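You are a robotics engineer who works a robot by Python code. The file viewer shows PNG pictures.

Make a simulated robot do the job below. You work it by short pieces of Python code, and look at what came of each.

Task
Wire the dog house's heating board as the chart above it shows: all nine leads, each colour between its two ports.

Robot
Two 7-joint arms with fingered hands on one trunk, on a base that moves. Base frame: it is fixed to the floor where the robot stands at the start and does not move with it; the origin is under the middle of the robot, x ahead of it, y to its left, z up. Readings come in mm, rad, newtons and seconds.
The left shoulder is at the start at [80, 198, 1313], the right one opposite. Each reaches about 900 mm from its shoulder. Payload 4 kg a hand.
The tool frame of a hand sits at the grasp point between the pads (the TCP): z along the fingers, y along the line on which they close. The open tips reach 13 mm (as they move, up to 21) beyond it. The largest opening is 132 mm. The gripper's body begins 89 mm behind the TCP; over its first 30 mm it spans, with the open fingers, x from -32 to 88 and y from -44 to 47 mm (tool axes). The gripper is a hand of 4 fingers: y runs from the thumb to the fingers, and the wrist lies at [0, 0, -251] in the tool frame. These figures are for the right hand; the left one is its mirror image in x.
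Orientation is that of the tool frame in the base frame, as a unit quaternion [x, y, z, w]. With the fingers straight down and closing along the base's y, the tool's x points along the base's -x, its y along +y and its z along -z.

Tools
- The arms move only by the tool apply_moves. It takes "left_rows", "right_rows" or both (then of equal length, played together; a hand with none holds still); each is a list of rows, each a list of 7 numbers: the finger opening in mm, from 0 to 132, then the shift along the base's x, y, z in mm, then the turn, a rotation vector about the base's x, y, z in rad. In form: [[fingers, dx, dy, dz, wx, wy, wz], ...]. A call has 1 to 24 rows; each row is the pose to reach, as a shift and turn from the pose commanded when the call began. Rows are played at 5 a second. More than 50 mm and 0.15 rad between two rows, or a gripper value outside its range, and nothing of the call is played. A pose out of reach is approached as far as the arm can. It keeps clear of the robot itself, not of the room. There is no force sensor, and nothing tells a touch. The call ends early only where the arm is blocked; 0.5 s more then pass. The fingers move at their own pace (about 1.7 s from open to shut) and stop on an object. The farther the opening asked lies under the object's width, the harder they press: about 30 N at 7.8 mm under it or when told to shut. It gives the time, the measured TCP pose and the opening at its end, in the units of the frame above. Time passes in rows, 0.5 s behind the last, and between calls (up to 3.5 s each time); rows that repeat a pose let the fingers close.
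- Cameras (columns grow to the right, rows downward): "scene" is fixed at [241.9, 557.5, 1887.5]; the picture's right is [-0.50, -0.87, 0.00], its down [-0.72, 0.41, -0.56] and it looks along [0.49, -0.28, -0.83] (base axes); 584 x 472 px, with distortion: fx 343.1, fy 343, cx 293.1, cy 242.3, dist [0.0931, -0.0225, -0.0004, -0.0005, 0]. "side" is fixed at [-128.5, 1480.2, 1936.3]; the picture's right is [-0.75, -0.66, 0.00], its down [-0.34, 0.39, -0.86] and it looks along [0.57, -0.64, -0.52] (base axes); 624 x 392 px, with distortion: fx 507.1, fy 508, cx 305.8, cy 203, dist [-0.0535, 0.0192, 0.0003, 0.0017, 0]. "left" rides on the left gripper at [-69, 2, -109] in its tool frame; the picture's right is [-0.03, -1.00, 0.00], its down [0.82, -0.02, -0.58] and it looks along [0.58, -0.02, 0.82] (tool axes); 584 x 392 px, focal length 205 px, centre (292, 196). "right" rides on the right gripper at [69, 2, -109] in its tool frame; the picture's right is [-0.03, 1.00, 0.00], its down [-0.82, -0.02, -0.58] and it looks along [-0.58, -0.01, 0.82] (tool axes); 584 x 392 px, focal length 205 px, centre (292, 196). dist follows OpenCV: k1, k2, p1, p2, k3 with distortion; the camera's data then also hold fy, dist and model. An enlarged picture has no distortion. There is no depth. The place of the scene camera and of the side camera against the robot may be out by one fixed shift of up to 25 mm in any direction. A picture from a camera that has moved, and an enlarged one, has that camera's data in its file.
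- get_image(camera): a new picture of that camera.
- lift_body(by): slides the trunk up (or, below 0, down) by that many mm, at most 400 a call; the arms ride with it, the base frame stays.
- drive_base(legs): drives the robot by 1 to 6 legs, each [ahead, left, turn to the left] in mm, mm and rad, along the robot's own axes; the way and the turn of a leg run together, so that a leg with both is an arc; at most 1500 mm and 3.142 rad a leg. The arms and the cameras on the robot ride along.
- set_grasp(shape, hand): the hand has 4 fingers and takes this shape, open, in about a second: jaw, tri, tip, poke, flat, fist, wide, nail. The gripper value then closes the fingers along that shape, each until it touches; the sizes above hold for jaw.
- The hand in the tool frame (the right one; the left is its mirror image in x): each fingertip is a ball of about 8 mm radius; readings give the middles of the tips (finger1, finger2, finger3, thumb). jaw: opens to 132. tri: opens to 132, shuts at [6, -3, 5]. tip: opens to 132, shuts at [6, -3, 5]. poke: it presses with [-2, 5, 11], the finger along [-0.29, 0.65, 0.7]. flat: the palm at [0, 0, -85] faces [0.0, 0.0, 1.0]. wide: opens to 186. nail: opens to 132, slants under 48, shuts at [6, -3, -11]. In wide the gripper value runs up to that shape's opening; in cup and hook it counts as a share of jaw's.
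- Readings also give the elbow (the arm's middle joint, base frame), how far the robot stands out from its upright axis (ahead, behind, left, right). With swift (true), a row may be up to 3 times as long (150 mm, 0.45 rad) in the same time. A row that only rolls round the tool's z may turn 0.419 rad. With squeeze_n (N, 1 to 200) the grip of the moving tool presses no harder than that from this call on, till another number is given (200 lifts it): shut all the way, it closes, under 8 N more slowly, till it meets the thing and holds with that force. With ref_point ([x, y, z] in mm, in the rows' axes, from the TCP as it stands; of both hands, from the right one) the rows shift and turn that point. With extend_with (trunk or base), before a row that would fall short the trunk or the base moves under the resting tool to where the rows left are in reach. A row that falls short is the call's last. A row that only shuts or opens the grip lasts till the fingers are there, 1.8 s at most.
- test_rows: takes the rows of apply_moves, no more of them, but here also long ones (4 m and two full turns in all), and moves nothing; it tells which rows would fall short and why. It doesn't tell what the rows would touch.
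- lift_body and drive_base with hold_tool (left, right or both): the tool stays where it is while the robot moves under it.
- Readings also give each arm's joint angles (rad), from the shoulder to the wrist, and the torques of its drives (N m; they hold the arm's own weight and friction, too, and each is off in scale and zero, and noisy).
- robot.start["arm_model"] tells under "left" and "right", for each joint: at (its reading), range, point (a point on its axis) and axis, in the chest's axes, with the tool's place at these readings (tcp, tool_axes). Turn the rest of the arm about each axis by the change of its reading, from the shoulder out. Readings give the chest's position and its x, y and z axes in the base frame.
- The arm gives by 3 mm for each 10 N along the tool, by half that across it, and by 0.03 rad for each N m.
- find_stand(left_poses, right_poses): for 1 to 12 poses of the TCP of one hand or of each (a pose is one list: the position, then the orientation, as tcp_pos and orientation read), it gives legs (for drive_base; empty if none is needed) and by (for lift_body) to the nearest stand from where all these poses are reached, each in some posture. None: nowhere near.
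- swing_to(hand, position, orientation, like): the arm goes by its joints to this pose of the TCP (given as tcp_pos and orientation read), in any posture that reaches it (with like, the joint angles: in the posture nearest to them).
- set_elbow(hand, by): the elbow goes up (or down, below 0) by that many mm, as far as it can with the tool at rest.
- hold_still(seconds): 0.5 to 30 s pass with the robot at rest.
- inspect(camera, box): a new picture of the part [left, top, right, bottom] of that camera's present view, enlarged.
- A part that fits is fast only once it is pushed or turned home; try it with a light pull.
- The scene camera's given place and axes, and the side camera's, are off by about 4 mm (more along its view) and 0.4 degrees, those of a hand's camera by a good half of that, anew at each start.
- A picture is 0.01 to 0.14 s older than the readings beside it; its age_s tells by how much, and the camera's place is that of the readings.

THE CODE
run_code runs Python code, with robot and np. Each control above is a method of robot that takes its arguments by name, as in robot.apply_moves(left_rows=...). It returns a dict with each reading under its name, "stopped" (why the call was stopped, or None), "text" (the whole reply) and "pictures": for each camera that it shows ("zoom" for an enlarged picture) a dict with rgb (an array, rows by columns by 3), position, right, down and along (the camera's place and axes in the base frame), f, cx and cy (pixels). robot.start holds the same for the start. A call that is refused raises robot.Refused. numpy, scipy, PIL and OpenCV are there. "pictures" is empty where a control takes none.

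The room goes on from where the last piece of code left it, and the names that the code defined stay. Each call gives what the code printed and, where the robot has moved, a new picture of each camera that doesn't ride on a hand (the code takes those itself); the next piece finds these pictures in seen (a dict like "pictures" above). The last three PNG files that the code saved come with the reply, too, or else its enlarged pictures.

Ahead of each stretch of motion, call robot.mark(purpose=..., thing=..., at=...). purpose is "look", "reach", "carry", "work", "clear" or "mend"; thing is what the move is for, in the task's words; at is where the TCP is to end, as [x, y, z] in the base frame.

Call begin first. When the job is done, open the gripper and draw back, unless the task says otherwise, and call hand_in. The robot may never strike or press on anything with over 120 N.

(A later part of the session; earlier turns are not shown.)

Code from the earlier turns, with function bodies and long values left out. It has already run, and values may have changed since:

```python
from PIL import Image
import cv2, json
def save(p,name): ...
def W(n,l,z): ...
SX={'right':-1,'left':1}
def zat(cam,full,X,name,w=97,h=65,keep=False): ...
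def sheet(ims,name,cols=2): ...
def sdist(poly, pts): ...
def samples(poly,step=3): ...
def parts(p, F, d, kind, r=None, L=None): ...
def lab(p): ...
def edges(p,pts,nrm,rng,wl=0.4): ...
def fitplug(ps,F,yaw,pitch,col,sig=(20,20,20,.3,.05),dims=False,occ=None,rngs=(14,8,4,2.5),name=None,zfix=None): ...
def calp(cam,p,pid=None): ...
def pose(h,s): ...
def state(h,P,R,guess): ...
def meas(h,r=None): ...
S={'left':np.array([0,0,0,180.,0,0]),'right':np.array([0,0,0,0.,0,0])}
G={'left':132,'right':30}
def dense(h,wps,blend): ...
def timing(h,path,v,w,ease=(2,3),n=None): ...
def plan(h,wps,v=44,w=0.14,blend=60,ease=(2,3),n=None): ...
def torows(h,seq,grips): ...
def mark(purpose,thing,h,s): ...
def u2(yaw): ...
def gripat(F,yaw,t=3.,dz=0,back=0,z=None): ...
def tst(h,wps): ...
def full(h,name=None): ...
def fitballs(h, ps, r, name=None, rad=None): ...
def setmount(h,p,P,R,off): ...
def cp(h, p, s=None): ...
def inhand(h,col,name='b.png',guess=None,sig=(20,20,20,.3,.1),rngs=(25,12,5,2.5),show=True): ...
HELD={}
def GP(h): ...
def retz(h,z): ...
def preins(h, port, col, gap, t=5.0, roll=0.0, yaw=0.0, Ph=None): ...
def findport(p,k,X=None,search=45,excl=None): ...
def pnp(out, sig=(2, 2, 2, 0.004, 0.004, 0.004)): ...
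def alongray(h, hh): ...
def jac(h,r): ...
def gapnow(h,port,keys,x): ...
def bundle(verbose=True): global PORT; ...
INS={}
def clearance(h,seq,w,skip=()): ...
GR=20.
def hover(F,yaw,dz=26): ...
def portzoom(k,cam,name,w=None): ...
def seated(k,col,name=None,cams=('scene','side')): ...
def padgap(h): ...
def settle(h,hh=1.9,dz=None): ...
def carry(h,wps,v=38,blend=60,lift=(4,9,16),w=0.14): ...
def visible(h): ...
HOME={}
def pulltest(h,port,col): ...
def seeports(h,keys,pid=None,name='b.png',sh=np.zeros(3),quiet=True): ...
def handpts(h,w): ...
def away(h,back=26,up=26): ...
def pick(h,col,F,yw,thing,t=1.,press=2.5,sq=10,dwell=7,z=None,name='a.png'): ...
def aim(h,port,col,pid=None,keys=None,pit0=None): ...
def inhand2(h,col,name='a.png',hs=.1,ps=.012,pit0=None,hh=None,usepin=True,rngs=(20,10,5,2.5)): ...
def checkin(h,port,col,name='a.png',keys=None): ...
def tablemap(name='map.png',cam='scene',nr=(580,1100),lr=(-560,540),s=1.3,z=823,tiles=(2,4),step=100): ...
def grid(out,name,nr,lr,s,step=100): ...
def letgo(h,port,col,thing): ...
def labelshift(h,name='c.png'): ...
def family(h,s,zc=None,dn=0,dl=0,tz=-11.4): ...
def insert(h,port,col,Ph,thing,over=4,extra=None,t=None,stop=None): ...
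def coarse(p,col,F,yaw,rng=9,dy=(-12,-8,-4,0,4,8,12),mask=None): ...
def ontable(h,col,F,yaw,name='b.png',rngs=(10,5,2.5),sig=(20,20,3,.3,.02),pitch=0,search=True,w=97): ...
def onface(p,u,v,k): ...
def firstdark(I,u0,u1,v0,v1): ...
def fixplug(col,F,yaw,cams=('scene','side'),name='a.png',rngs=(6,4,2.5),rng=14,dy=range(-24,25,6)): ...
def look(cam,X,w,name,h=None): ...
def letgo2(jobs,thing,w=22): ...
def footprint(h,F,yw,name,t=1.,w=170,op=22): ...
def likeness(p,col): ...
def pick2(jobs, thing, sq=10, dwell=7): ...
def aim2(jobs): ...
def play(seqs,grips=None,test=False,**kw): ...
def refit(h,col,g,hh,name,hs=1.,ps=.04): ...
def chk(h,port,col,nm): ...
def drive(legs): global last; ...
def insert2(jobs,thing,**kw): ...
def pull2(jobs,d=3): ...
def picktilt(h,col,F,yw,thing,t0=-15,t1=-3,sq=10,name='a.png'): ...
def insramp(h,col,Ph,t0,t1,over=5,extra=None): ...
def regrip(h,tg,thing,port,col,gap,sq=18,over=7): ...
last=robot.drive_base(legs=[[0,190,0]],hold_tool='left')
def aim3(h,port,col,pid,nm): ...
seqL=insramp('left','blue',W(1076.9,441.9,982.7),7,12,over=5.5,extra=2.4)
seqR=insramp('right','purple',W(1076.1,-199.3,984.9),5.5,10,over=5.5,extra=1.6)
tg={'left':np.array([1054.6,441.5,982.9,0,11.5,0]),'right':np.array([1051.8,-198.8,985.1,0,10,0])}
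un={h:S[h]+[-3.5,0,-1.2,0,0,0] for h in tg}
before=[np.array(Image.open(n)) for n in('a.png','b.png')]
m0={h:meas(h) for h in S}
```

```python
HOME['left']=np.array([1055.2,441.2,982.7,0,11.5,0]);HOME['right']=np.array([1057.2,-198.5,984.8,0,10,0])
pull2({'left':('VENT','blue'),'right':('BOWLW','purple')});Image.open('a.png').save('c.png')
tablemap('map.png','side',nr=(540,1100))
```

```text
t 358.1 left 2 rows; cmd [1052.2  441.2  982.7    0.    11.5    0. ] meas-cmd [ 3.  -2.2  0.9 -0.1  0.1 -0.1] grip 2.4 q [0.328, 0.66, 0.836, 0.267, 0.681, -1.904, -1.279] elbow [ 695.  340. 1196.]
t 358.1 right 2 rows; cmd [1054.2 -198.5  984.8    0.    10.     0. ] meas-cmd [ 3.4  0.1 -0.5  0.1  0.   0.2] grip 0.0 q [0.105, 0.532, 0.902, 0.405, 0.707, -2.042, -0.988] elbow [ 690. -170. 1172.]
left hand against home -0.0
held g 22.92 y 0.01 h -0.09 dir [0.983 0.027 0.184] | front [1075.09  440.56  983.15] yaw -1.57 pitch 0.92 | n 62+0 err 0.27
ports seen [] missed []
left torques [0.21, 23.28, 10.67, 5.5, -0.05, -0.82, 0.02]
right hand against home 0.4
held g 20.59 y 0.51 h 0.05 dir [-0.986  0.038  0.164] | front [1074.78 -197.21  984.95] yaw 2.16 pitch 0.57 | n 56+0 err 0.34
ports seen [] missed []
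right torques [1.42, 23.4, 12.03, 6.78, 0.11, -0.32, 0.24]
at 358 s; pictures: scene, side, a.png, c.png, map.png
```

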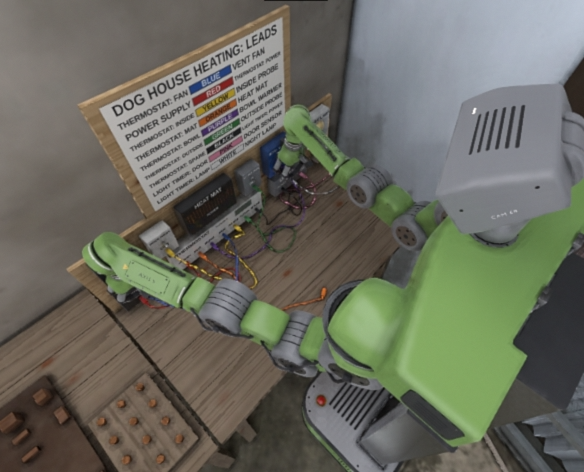

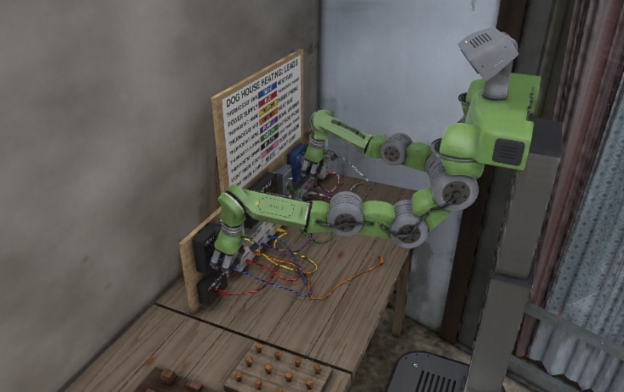

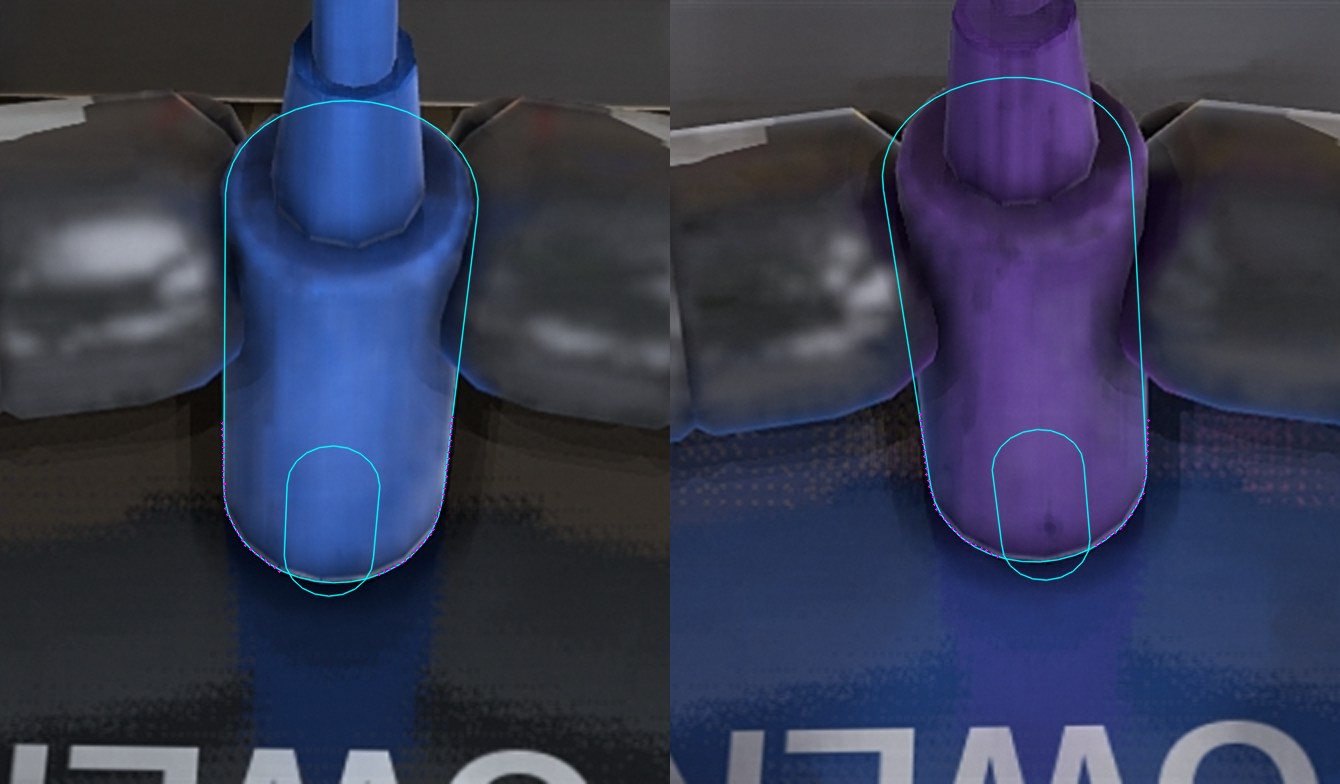

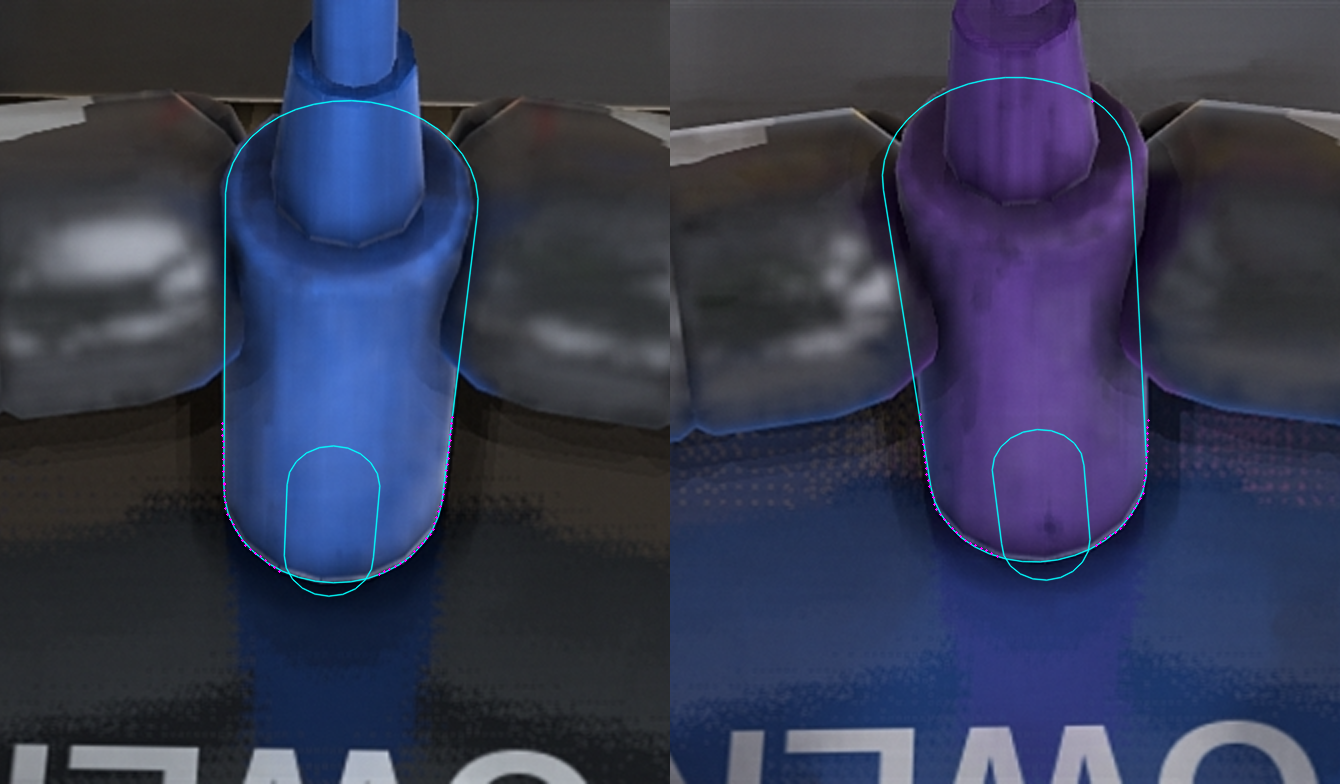

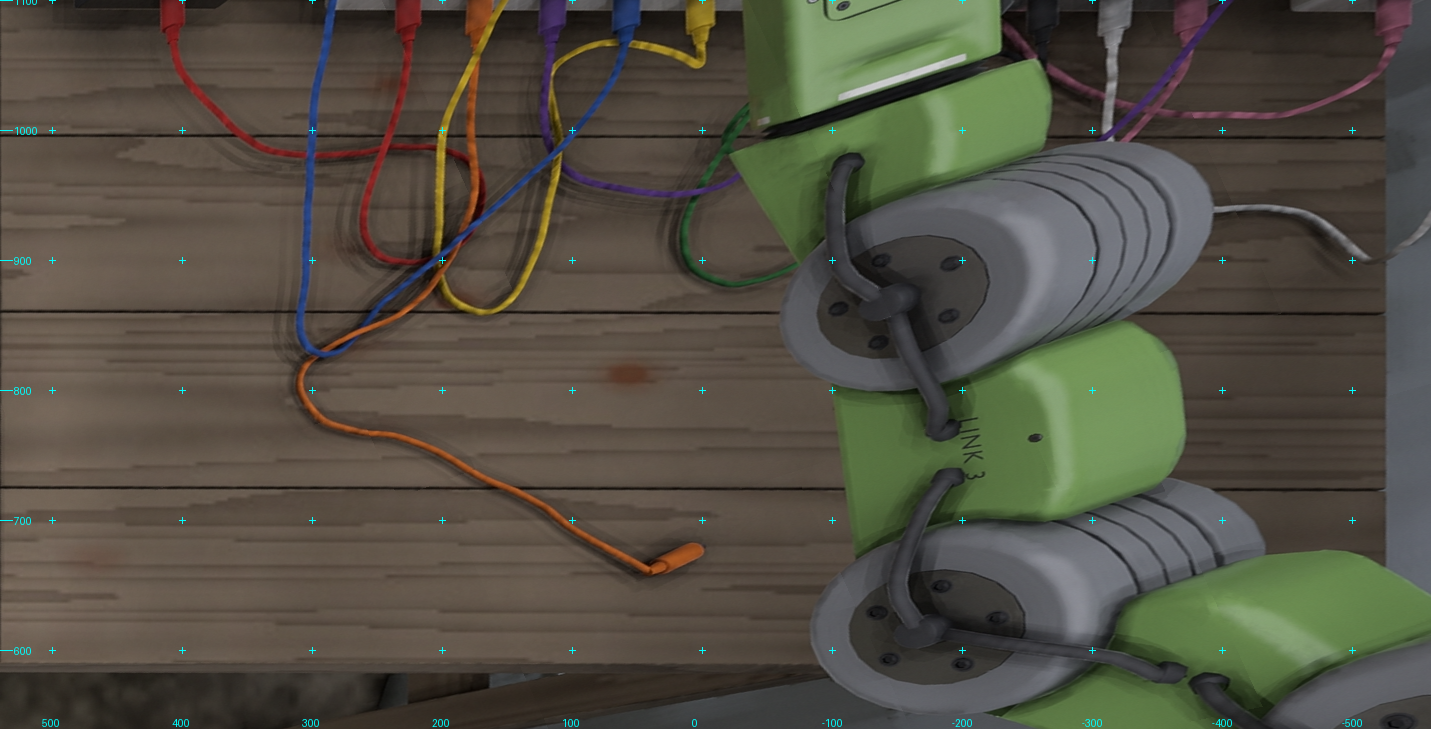

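```python
Fo,yo=fixplug('orange',(675,5),-62,cams=('scene','side'),name='c.png',rng=8,dy=range(-12,13,4))
r=letgo2({'left':('VENT','blue'),'right':('BOWLW','purple')},'blue lead and purple lead',w=22)
seqL=plan('left',[away('left',30,26),[960,420,1010,-6,7,0]],blend=25);seqR=plan('right',[away('right',30,26),[950,-225,1010,0,6,0]],blend=25)
clearance('left',seqL,22,skip=['VENT']);clearance('right',seqR,22,skip=['BOWLW'])
r=play({'left':seqL,'right':seqR})
hvL=hover(Fo+[-2,0,0],yo);mark('reach','orange lead','left',hvL);drive([[-50,0,0]])
seqL=plan('left',[[820,230,935,-28,2,0],hvL+[25,30,22,8,0,0],hvL],blend=60);seqR=plan('right',[[850,-300,965,0,3,0]],v=20)
sh=W(383,257,1329);print([int(np.linalg.norm(pose('left',s)[0]-251*pose('left',s)[1][:,2]-sh)) for s in seqL]);family('left',hvL)
r=play({'left':seqL,'right':seqR},test=True)
if 'every row' in r['text']:
    r=play({'left':seqL,'right':seqR})
    Fo,yo=ontable('left','orange',Fo,yo,name='a.png');footprint('left',Fo,yo,'b.png')
    sheet(seated('VENT','blue')+seated('BOWLW','purple'),'c.png',4)
```

```text
views differ by [0. 0. 0.]
orange front [675.3  11.7 825.1] yaw -64.0 60 0.15
t 359.2 left 3 rows; cmd [1054.5  441.2  982.7    0.    11.5    0. ] meas-cmd [-0.5 -1.5  2.  -0.1 -0.  -0.1] grip 21.9 q [0.326, 0.667, 0.827, 0.264, 0.679, -1.902, -1.281] elbow [ 693.  341. 1196.]
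t 359.2 right 3 rows; cmd [1056.5 -198.5  984.8    0.    10.     0. ] meas-cmd [ 1.4 -0.2 -0.4  0.1  0.   0.2] grip 20.2 q [0.105, 0.55, 0.885, 0.398, 0.703, -2.035, -0.993] elbow [ 692. -166. 1176.]
clear: {'device': (19.8, 'box', 0)}
clear: {'device': (18.4, 'box', 0), 'stub': (31.5, 'finger', 0)}
t 360.9 left 5 rows; cmd [ 960.  420. 1010.   -6.    7.    0.] meas-cmd [-0.6 -0.7  4.   0.1  0.  -0.1] grip 22.7 q [0.346, 0.225, 1.381, 0.302, 0.866, -2.25, -1.197] elbow [ 625.  324. 1186.]
t 360.9 right 5 rows; cmd [ 950. -225. 1010.    0.    6.    0.] meas-cmd [ 0.1 -0.7 -0.6  0.   0.1 -0. ] grip 21.8 q [0.178, 0.07, 1.426, 0.476, 0.913, -2.375, -0.85] elbow [ 611. -173. 1159.]
None [273.0, 145.9, 0.301] [273.0, 145.9, 1305.2]
left [ 904.4  421.6 1016.4   -6.     7.4    0.1]
right [ 894.7 -225.  1012.4    0.     6.3   -0. ]
[500, 484, 468, 456, 446, 435, 423, 412, 405, 403, 406, 412, 415]
    [-0.64 -0.86  2.02  0.3   0.55 -1.74 -1.51] J3 [ 280.  330. 1196.] J4 [ 415.  229. 1162.]
    [-0.64 -0.83  1.8   0.6   0.62 -1.9  -1.43] J3 [ 283.  328. 1192.] J4 [ 410.  233. 1128.]
    [-0.64 -0.73  1.53  0.9   0.72 -2.08 -1.34] J3 [ 292.  321. 1180.] J4 [ 409.  234. 1090.]
    [-0.64 -0.58  1.2   1.2   0.84 -2.29 -1.21] J3 [ 309.  309. 1165.] J4 [ 411.  232. 1050.]
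    [-0.64 -0.38  0.82  1.5   1.01 -2.51 -1.04] J3 [ 333.  291. 1149.] J4 [ 417.  228. 1014.]
    [-0.64 -0.14  0.38  1.8   1.22 -2.76 -0.83] J3 [ 364.  268. 1139.] J4 [425. 222. 985.]
    [-0.64  0.14 -0.14  2.1   1.42 -2.98 -0.63] J3 [ 401.  240. 1140.] J4 [429. 219. 972.]
13 rows; every row is in reach
left fingertips at the last pose, as now bent (base frame): [[591.0, 240.0, 850.0], [616.0, 214.0, 850.0], [644.0, 240.0, 850.0], [619.0, 267.0, 850.0]]
right fingertips at the last pose, as now bent (base frame): [[866.0, -24.0, 960.0], [901.0, -13.0, 961.0], [912.0, -49.0, 961.0], [877.0, -60.0, 959.0]]
t 366.1 left 13 rows; cmd [664.5  29.6 854.3 -64.    1.    0. ] meas-cmd [ 7.2 -0.6 -4.   0.2 -0.2 -0.4] grip 22.7 q [-0.637, -0.733, 1.583, 0.817, 0.693, -2.037, -1.367] elbow [ 415.  232. 1095.]
t 366.1 right 13 rows; cmd [ 850. -300.  965.    0.    3.    0.] meas-cmd [ 5.9 -1.4 -3.1  0.1  0.   0. ] grip 21.8 q [0.347, -0.033, 1.386, 0.55, 0.892, -2.353, -1.038] elbow [ 540. -199. 1137.]
plug front [667.88  13.09 830.92] yaw,pitch [-64.43  -0.12] 164 0.16
at 366 s; pictures: scene, side, a.png, b.png, c.png
```

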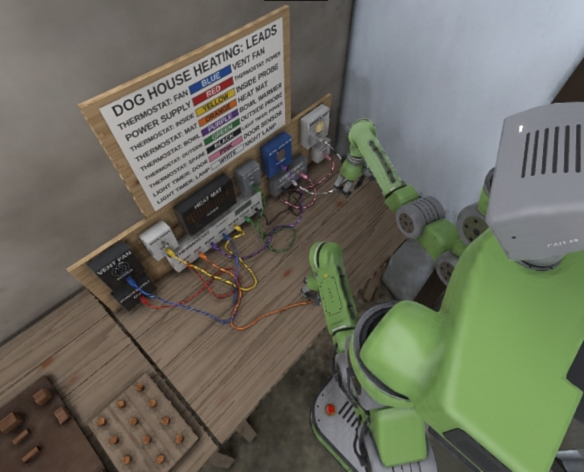

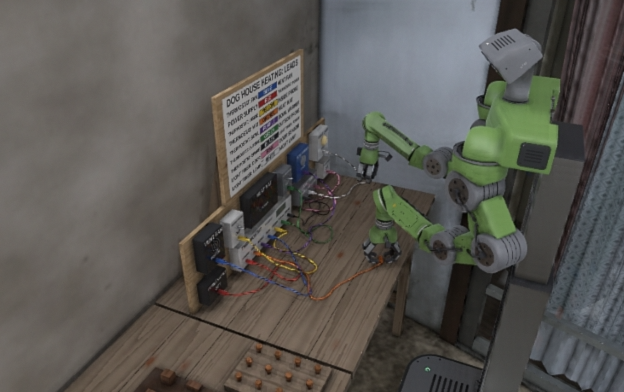

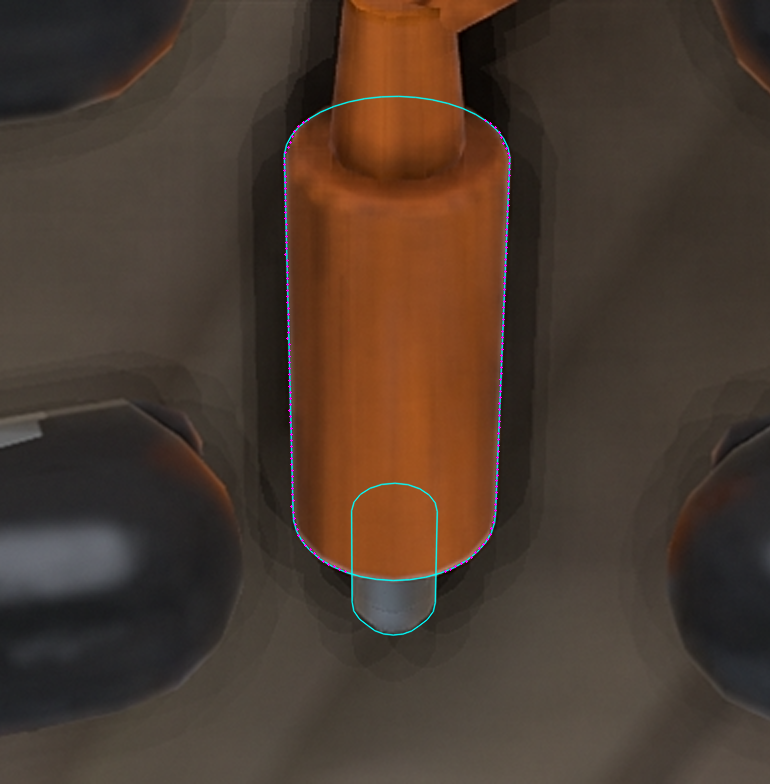

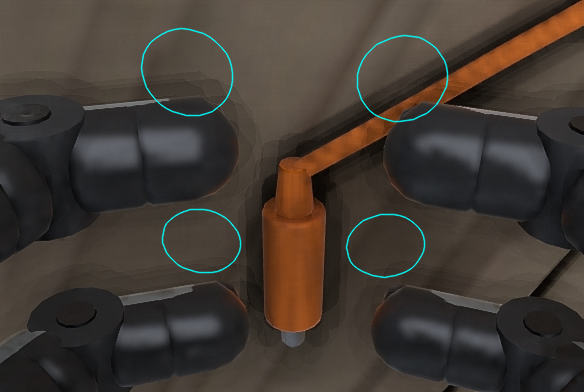

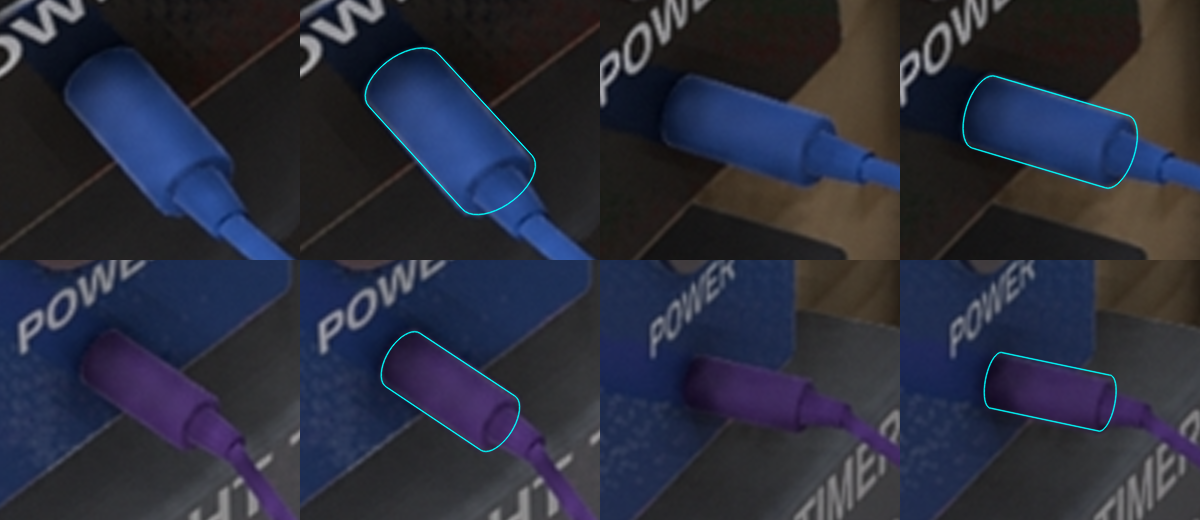

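```python
off=np.array([6.6,-.8,-3.7])
for h in S: S[h]=S[h]+np.r_[off,0,0,0]
Fo=Fo+off;h='left';G[h]=18
ok=pick2({'left':('orange',Fo-np.r_[1.8*u2(yo)[:2],0],yo,1)},'orange lead');print(ok)
for t in(6,8,10):
    print(t);clearance(h,[preins(h,'HEATMAT','orange',-10,t=t)],20)
piL=preins(h,'HEATMAT','orange',15,t=6)
seq=carry(h,[[715,45,870,-55,1,0],[870,100,960,-15,4,0],[985,122,984,0,6,0],piL],blend=[30,60,30],v=43)
print([int(np.linalg.norm(pose('left',s)[0]-251*pose('left',s)[1][:,2]-sh)) for s in seq])
play({h:np.vstack([seq,preins(h,'HEATMAT','orange',-16,t=10)])},test=True);family(h,preins(h,'HEATMAT','orange',-16,t=10))
```

```text
t 369.0 left 11 rows; cmd [665.1  32.  826.8 -64.4   1.    0. ] meas-cmd [-0.6  0.5  3.2  0.   0.  -0.3] grip 0.4 q [-0.639, -0.749, 1.532, 0.843, 0.656, -1.97, -1.41] elbow [ 408.  238. 1090.]
left [[-17.8, 4.9, -9.3], [17.7, 14.2, -10.9], [17.2, -14.7, -11.2], [-18.0, -5.6, -10.3]] pad gap 28.9
held g 19.77 y 0.71 h 2.47 dir [ 0.992 -0.12   0.03 ] | front [675.05  14.92 824.12] yaw -57.55 pitch -0.75 | n 87+44 err 0.47
False
6
clear: {'device': (-2.7, 'box', 0), 'board': (36.8, 'box', 0)}
8
clear: {'device': (-0.6, 'box', 0)}
10
clear: {'device': (2.4, 'box', 0)}
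[428, 425, 421, 424, 433, 442, 451, 464, 479, 502, 532, 564, 597, 621, 632]
16 rows; every row is in reach
left fingertips at the last pose, as now bent (base frame): [[946.0, 416.0, 975.0], [983.0, 418.0, 983.0], [974.0, 445.0, 983.0], [943.0, 427.0, 975.0]]
    [-0.21  1.23  0.08  0.3   0.5  -1.73 -0.83] J3 [ 538.  219. 1249.] J4 [ 706.  183. 1240.]
    [-0.21  1.36 -0.29  0.6   0.53 -1.81 -0.79] J3 [ 544.  218. 1270.] J4 [ 705.  184. 1221.]
at 369 s; pictures: scene, side, a.png
```

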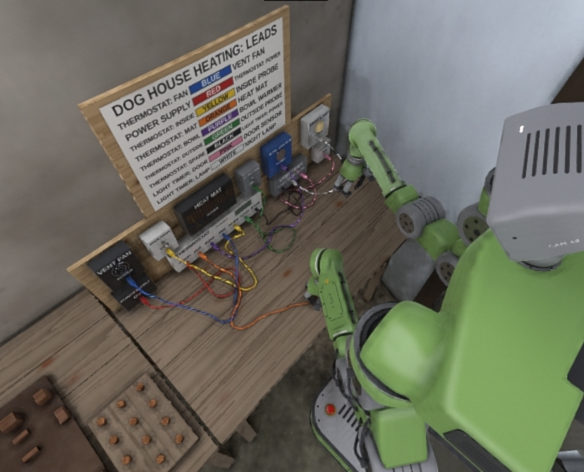

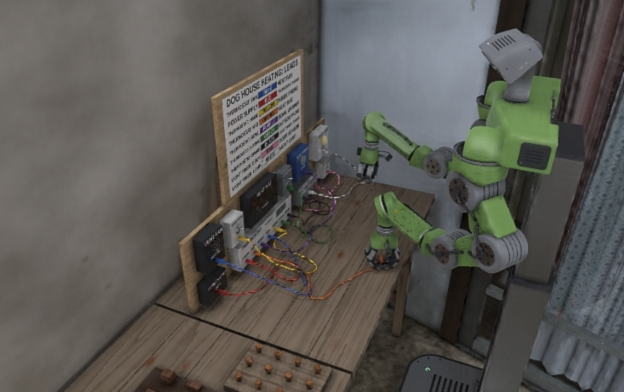

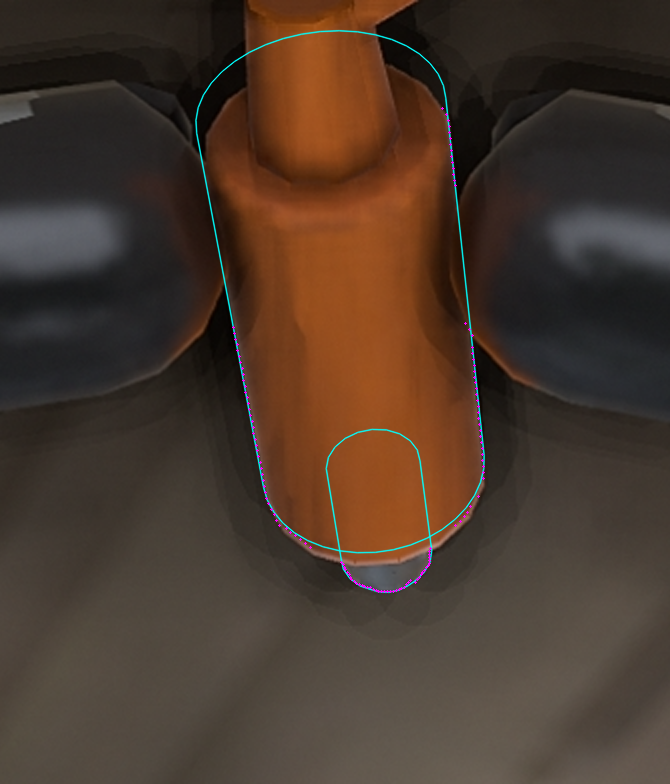

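```python
f=cp(h,full(h,'c.png'));P,R=pose(h,S[h]);save(zat(h,f,P+R@(GP(h)+[-SX[h]*10,0,2]),'zp',150,100),'b.png')
inhand2(h,'orange','a.png',hs=1.5,ps=.03,pit0=.03,rngs=(20,10,5,2.5));print(last['left_joint torques'])
```

```text
held g 21.65 y 0.70 h 2.24 dir [ 0.99  -0.114  0.089] | front [675.93  13.33 823.06] yaw -57.89 pitch -4.12 | n 108+37 err 0.27
[-0.04, 4.57, 7.18, 4.06, 0.19, 0.11, 0.05]
at 369 s; pictures: c.png, b.png, a.png
```

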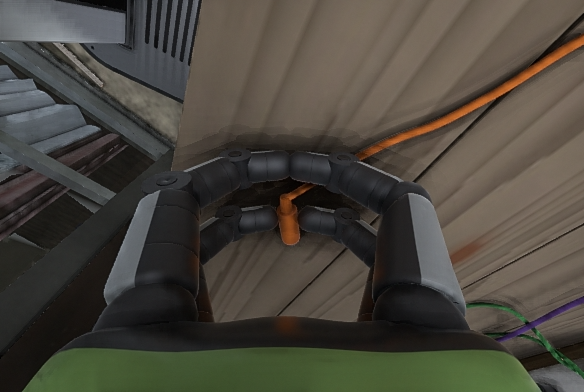

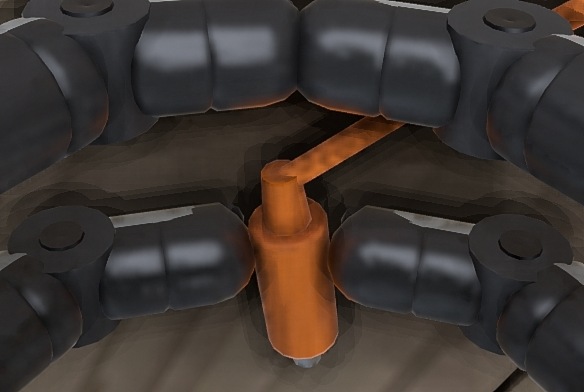

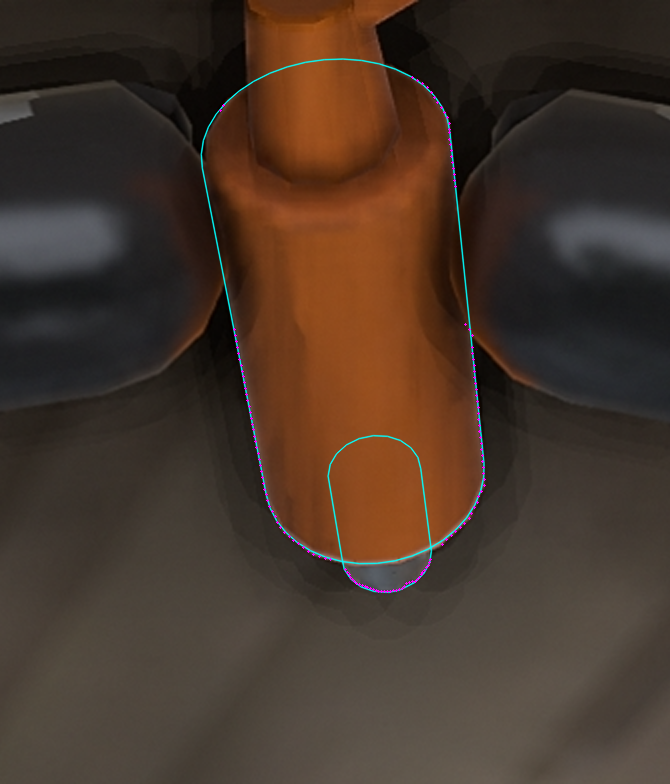

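```python
s=S[h].copy();F=np.array([675.9,13.3,824]);g=gripat(F,-58,t=1,z=s[2]);print(g-s)
mark('mend','orange lead',h,g)
r=play({h:np.array([s,s+[0,0,2,0,0,0],g+[0,0,2,0,0,0],g]+[g]*9)},{h:[18]*4+[0]*9},squeeze_n=10);print(r['left_fingertips'],padgap(h))
HELD[h]=(GP(h)+np.array([SX[h]*GR,0,2.0]),np.array([SX[h]*1.,0,.03]));inhand2(h,'orange','a.png',hs=1,ps=.03,pit0=.03,rngs=(25,12,5,2.5));
```

```text
[ 0.237 -1.69   0.     6.425  0.     0.   ]
t 372.4 left 13 rows; cmd [665.3  30.3 826.8 -58.    1.    0. ] meas-cmd [-2.2 -0.1  0.5  0.1 -0.2 -0.2] grip 3.6 q [-0.654, -0.754, 1.543, 0.827, 0.646, -1.958, -1.29] elbow [ 408.  236. 1093.]
[[-18.7, 4.7, -11.9], [18.1, 12.3, -12.3], [18.8, -12.1, -13.3], [-17.0, -5.2, -12.4]] 24.4
held g 18.98 y 0.10 h 1.29 dir [0.993 0.113 0.034] | front [673.4   13.06 825.25] yaw -64.49 pitch -0.94 | n 82+45 err 0.31
at 372 s; pictures: scene, side, a.png
```

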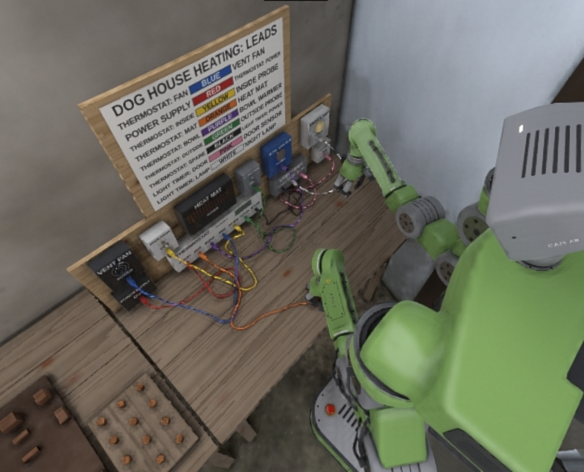

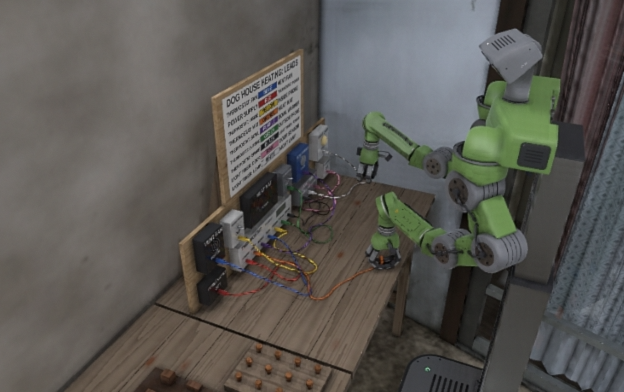

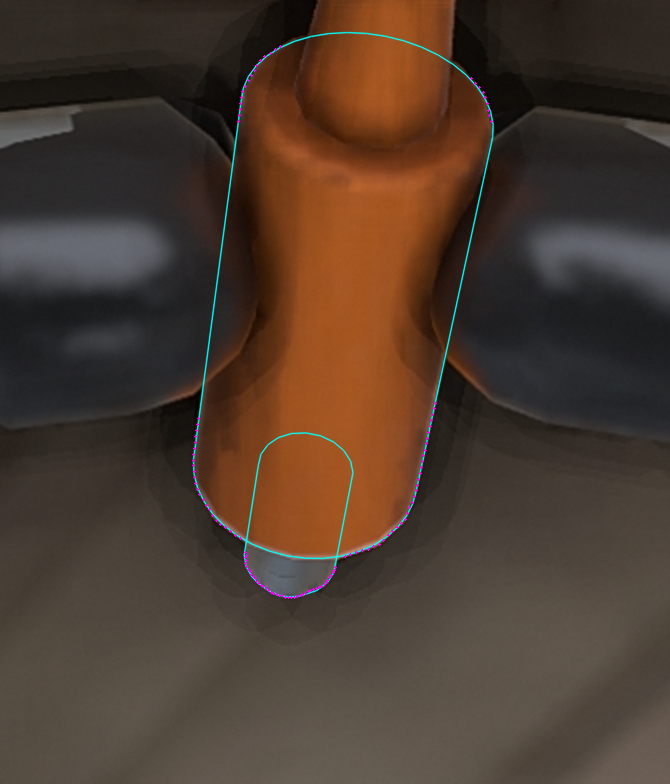

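```python
piL=preins(h,'HEATMAT','orange',15,t=6.5,yaw=5)
seq=carry(h,[[718,45,872,-50,1,0],[870,100,960,-12,4,0],[985,120,984,4,6,0],piL],blend=[30,60,30],v=43);clearance(h,seq,6)
mark('carry','orange lead',h,piL);r=play({h:seq});print(padgap(h))
PH={'left':aim3('left','HEATMAT','orange','l13','a.png')}
play({h:np.array([preins(h,'HEATMAT','orange',-17,t=11,yaw=5)])},test=True);Image.open('hand_left.png').save('c.png')
```

```text
clear: {'device': (20.2, 'box', 14)}
t 376.6 left 15 rows; cmd [1034.3  123.1  983.6    5.     6.5    0. ] meas-cmd [-2.  -0.8  0.2  0.  -0.2 -0.2] grip 3.3 q [-0.218, 0.974, 0.538, 0.126, 0.559, -1.857, -0.677] elbow [ 689.  186. 1237.]
24.4
held g 19.38 y 0.08 h 1.82 dir [0.994 0.102 0.041] | front [1053.86  122.75  983.17] yaw -0.88 pitch 4.11 | n 81+44 err 0.34
held g 19.28 y 0.09 h 1.69 dir [0.994 0.102 0.043] | front [1053.75  122.74  983.26] yaw -0.86 pitch 4.01 | n 81+44 err 0.33
ports seen ['HEATMAT'] missed []
pnp shift [0.51 0.09 0.84] turn [ 0.    -0.001  0.   ] res px [-0. -0.]
port [1077.92  122.39  985.44] expected [1079.36  123.04  984.29]
1 rows; every row is in reach
left fingertips at the last pose, as now bent (base frame): [[948.0, 417.0, 976.0], [983.0, 424.0, 983.0], [974.0, 446.0, 984.0], [944.0, 427.0, 976.0]]
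at 377 s; pictures: scene, side, a.png, hand_left.png, c.png
```

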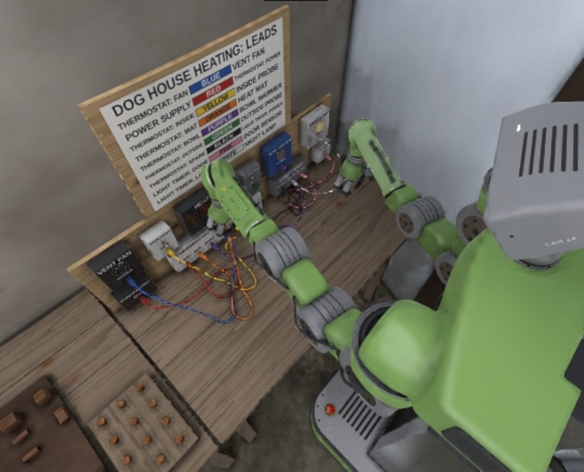

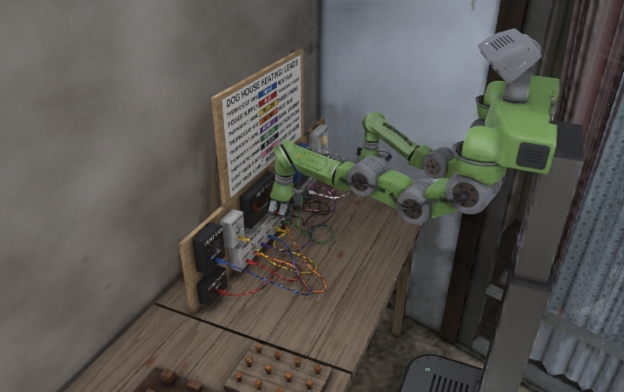

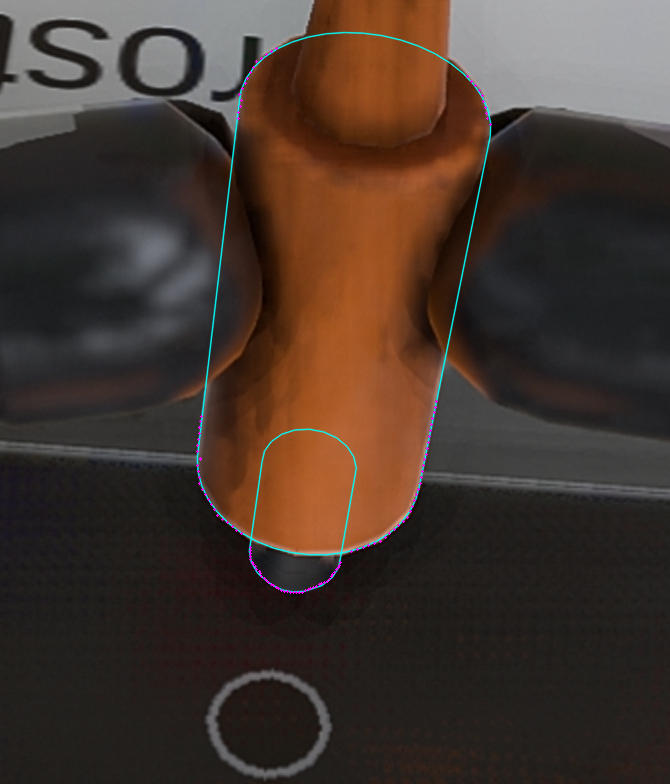

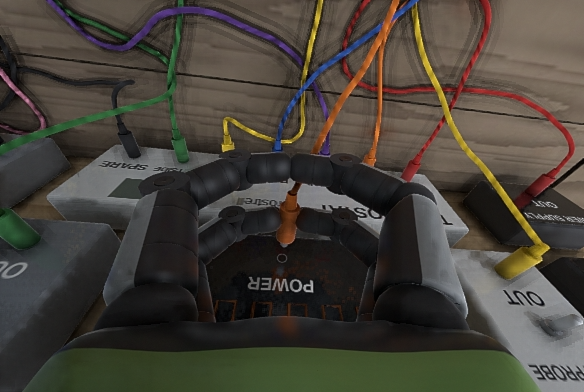

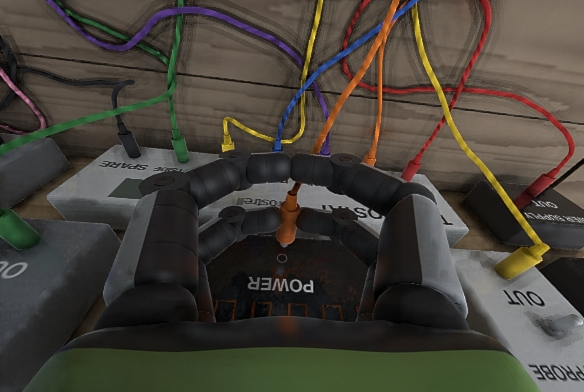

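```python
seq=insramp(h,'orange',W(1078.5,122.4,984.9),6.5,11,over=6.5,extra=1.8)
mark('work','orange lead',h,seq[-1]);r=play({h:seq[:7]})
r=play({h:np.array([seq[6],seq[7],(seq[7]+seq[8])/2,seq[8]])},squeeze_n=17)
print('short by',round(HOME[h][0]-meas(h)[0],1),padgap(h));Ft,dt=HELD[h];HELD[h]=(Ft-1.2*dt,dt);chk(h,'HEATMAT','orange','a.png')
```

```text
[[1034.3  123.1  983.6    5.     6.5    0. ]
 [1043.1  122.5  985.2    5.9    5.5    0. ]
 [1047.1  122.5  984.9    5.9    6.     0. ]
 [1050.1  122.5  984.7    5.9    6.5    0. ]
 [1052.6  122.5  984.6    5.9    7.2    0. ]
 [1053.7  122.5  985.9    5.9    8.3    0. ]
 [1054.6  122.5  987.5    5.9    9.4    0. ]
 [1055.7  122.5  988.4    5.9   10.5    0. ]
 [1058.9  122.5  988.4    5.9   11.     0. ]
 [1065.4  122.5  987.8    5.9   11.     0. ]]
clear: {'device': (3.8, 'box', 3)}
t 378.5 left 7 rows; cmd [1055.7  122.5  988.4    5.9   10.5    0. ] meas-cmd [-3.4 -0.5  0.8 -0.2 -0.3 -0.2] grip 2.9 q [-0.222, 1.016, 0.449, 0.185, 0.503, -1.782, -0.695] elbow [ 688.  187. 1236.]
t 379.8 left 4 rows; cmd [1065.4  122.5  987.8    5.9   11.     0. ] meas-cmd [-5.7 -0.7 -1.8 -0.2 -0.4 -0.1] grip 0.5 q [-0.22, 1.093, 0.339, 0.19, 0.475, -1.733, -0.717] elbow [ 697.  185. 1238.]
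short by -0.8 23.3
held g 16.87 y 0.56 h 1.73 dir [0.978 0.065 0.197] | front [1082.63  122.58  986.  ] yaw 2.15 pitch -0.41 | n 64+0 err 0.20
ports seen [] missed []
left torques [1.09, 32.02, 12.39, 8.31, -0.93, 2.29, -0.09]
at 380 s; pictures: scene, side, a.png
```

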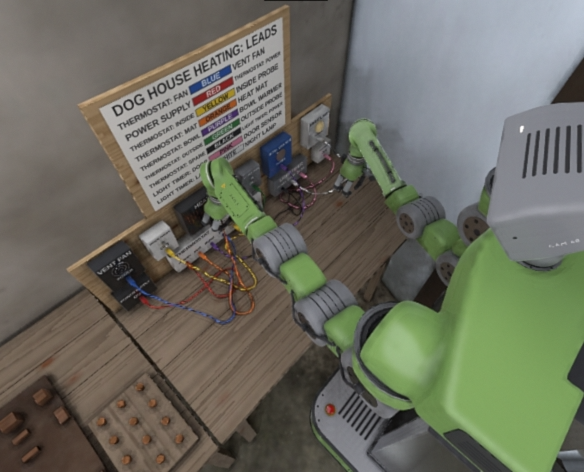

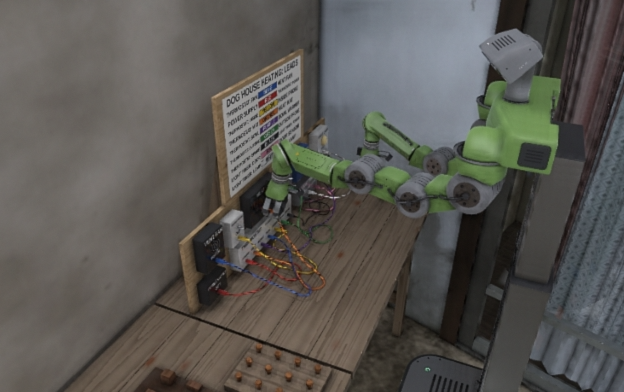

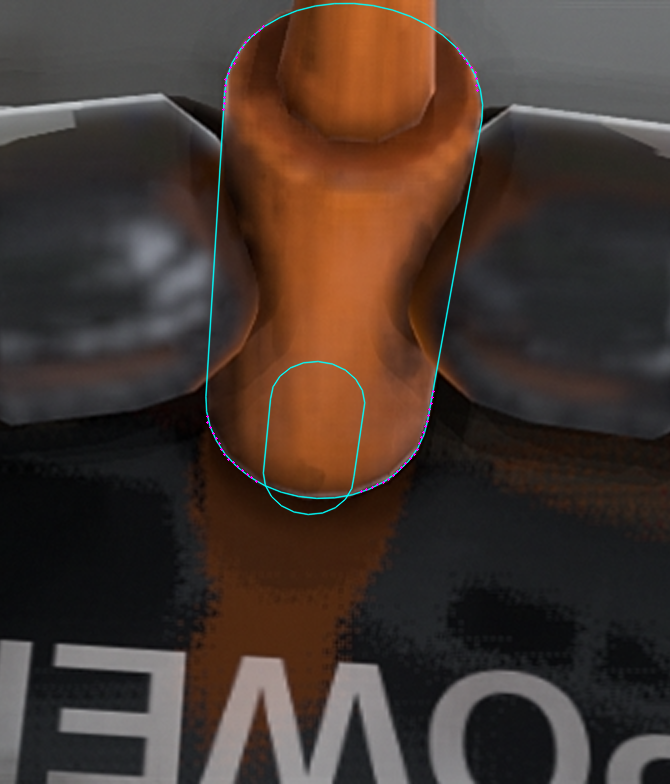

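```python
HOME['left']=np.array([1060.6,122.8,986.5,5.9,11,0])
pull2({'left':('HEATMAT','orange')})
```

```text
t 380.7 left 2 rows; cmd [1057.6  122.8  986.5    5.9   11.     0. ] meas-cmd [ 1.3 -0.6  0.3 -0.4 -0.2 -0.3] grip 0.5 q [-0.22, 1.011, 0.449, 0.192, 0.492, -1.766, -0.705] elbow [ 693.  185. 1235.]
left hand against home -1.7
held g 17.96 y 0.97 h 1.73 dir [0.976 0.073 0.205] | front [1075.97  122.41  984.54] yaw 1.71 pitch -0.85 | n 62+0 err 0.27
ports seen [] missed []
left torques [0.2, 25.5, 9.59, 4.77, -0.05, -1.07, 0.09]
at 381 s; pictures: scene, side, a.png
```

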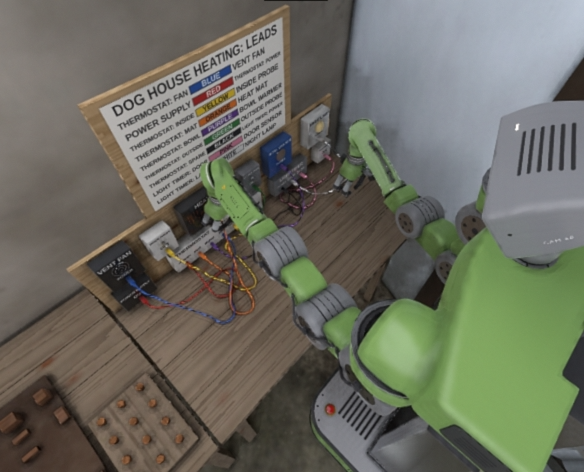

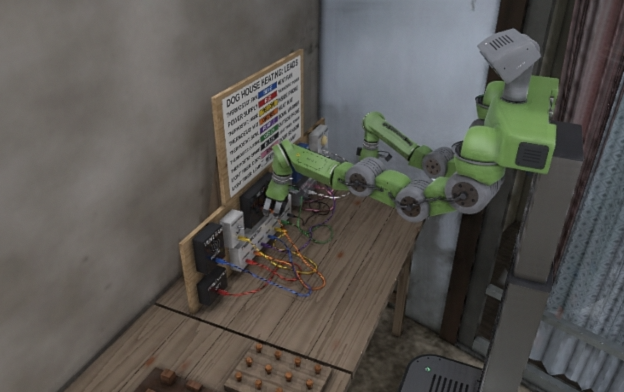

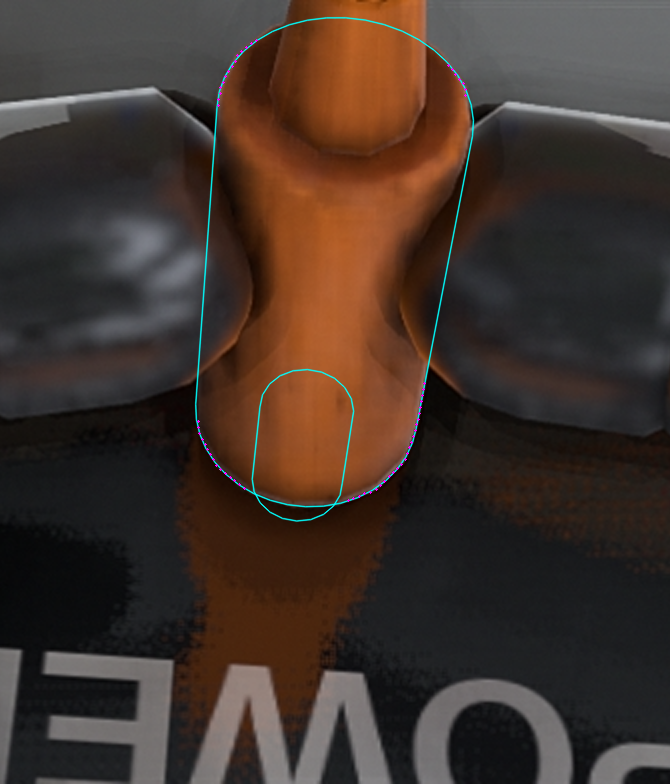

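```python
r=letgo2({'left':('HEATMAT','orange')},'orange lead',w=22)
pk=np.array([800,170,950,0,3,0.]);seq=plan(h,[away(h,30,26),[930,130,1005,3,7,0],pk],blend=30);clearance(h,seq,22,skip=['HEATMAT'])
mark('clear','orange lead',h,pk);r=play({h:seq},{h:[22]*2+[34]})
print(len(INS),INS)
order=[('blue','T_FAN','VENT'),('red','PSU','T_POWER'),('yellow','T_INSIDE','INPROBE'),('orange','T_MAT','HEATMAT'),('purple','T_BOWL','BOWLW'),('green','T_OUTSIDE','OUTPROBE'),('black','T_SPARE','L_POWER'),('pink','L_DOOR','DOORS'),('white','L_LAMP','NIGHT')]
for i,nm in enumerate(('a.png','b.png','c.png')):
    ims=[]
    for col,a,b in order[3*i:3*i+3]:
        for k in(a,b):
            t=[x.copy() for x in seated(k,col)];cv2.putText(t[0],k,(5,250),0,.7,(255,255,0),2);ims+=t
    sheet(ims,nm,4)
```

```text
t 381.7 left 3 rows; cmd [1059.9  122.8  986.5    5.9   11.     0. ] meas-cmd [-1.  -0.6 -0.  -0.3 -0.3 -0.2] grip 20.8 q [-0.22, 1.033, 0.421, 0.188, 0.487, -1.758, -0.707] elbow [ 692.  187. 1239.]
clear: {'device': (18.7, 'finger', 0)}
t 384.6 left 9 rows; cmd [800. 170. 950.   0.   3.   0.] meas-cmd [-1.4 -0.2 -1.1  0.2 -0.2 -0.1] grip 31.6 q [-0.215, -0.497, 1.679, 0.707, 0.848, -2.325, -0.499] elbow [ 471.  235. 1126.]
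18 {'T_OUTSIDE': 'green', 'OUTPROBE': 'green', 'T_POWER': 'red', 'PSU': 'red', 'DOORS': 'pink', 'T_INSIDE': 'yellow', 'L_DOOR': 'pink', 'T_BOWL': 'purple', 'T_SPARE': 'black', 'INPROBE': 'yellow', 'L_POWER': 'black', 'T_MAT': 'orange', 'NIGHT': 'white', 'L_LAMP': 'white', 'T_FAN': 'blue', 'VENT': 'blue', 'BOWLW': 'purple', 'HEATMAT': 'orange'}
at 385 s; pictures: scene, side, a.png, b.png, c.png
```

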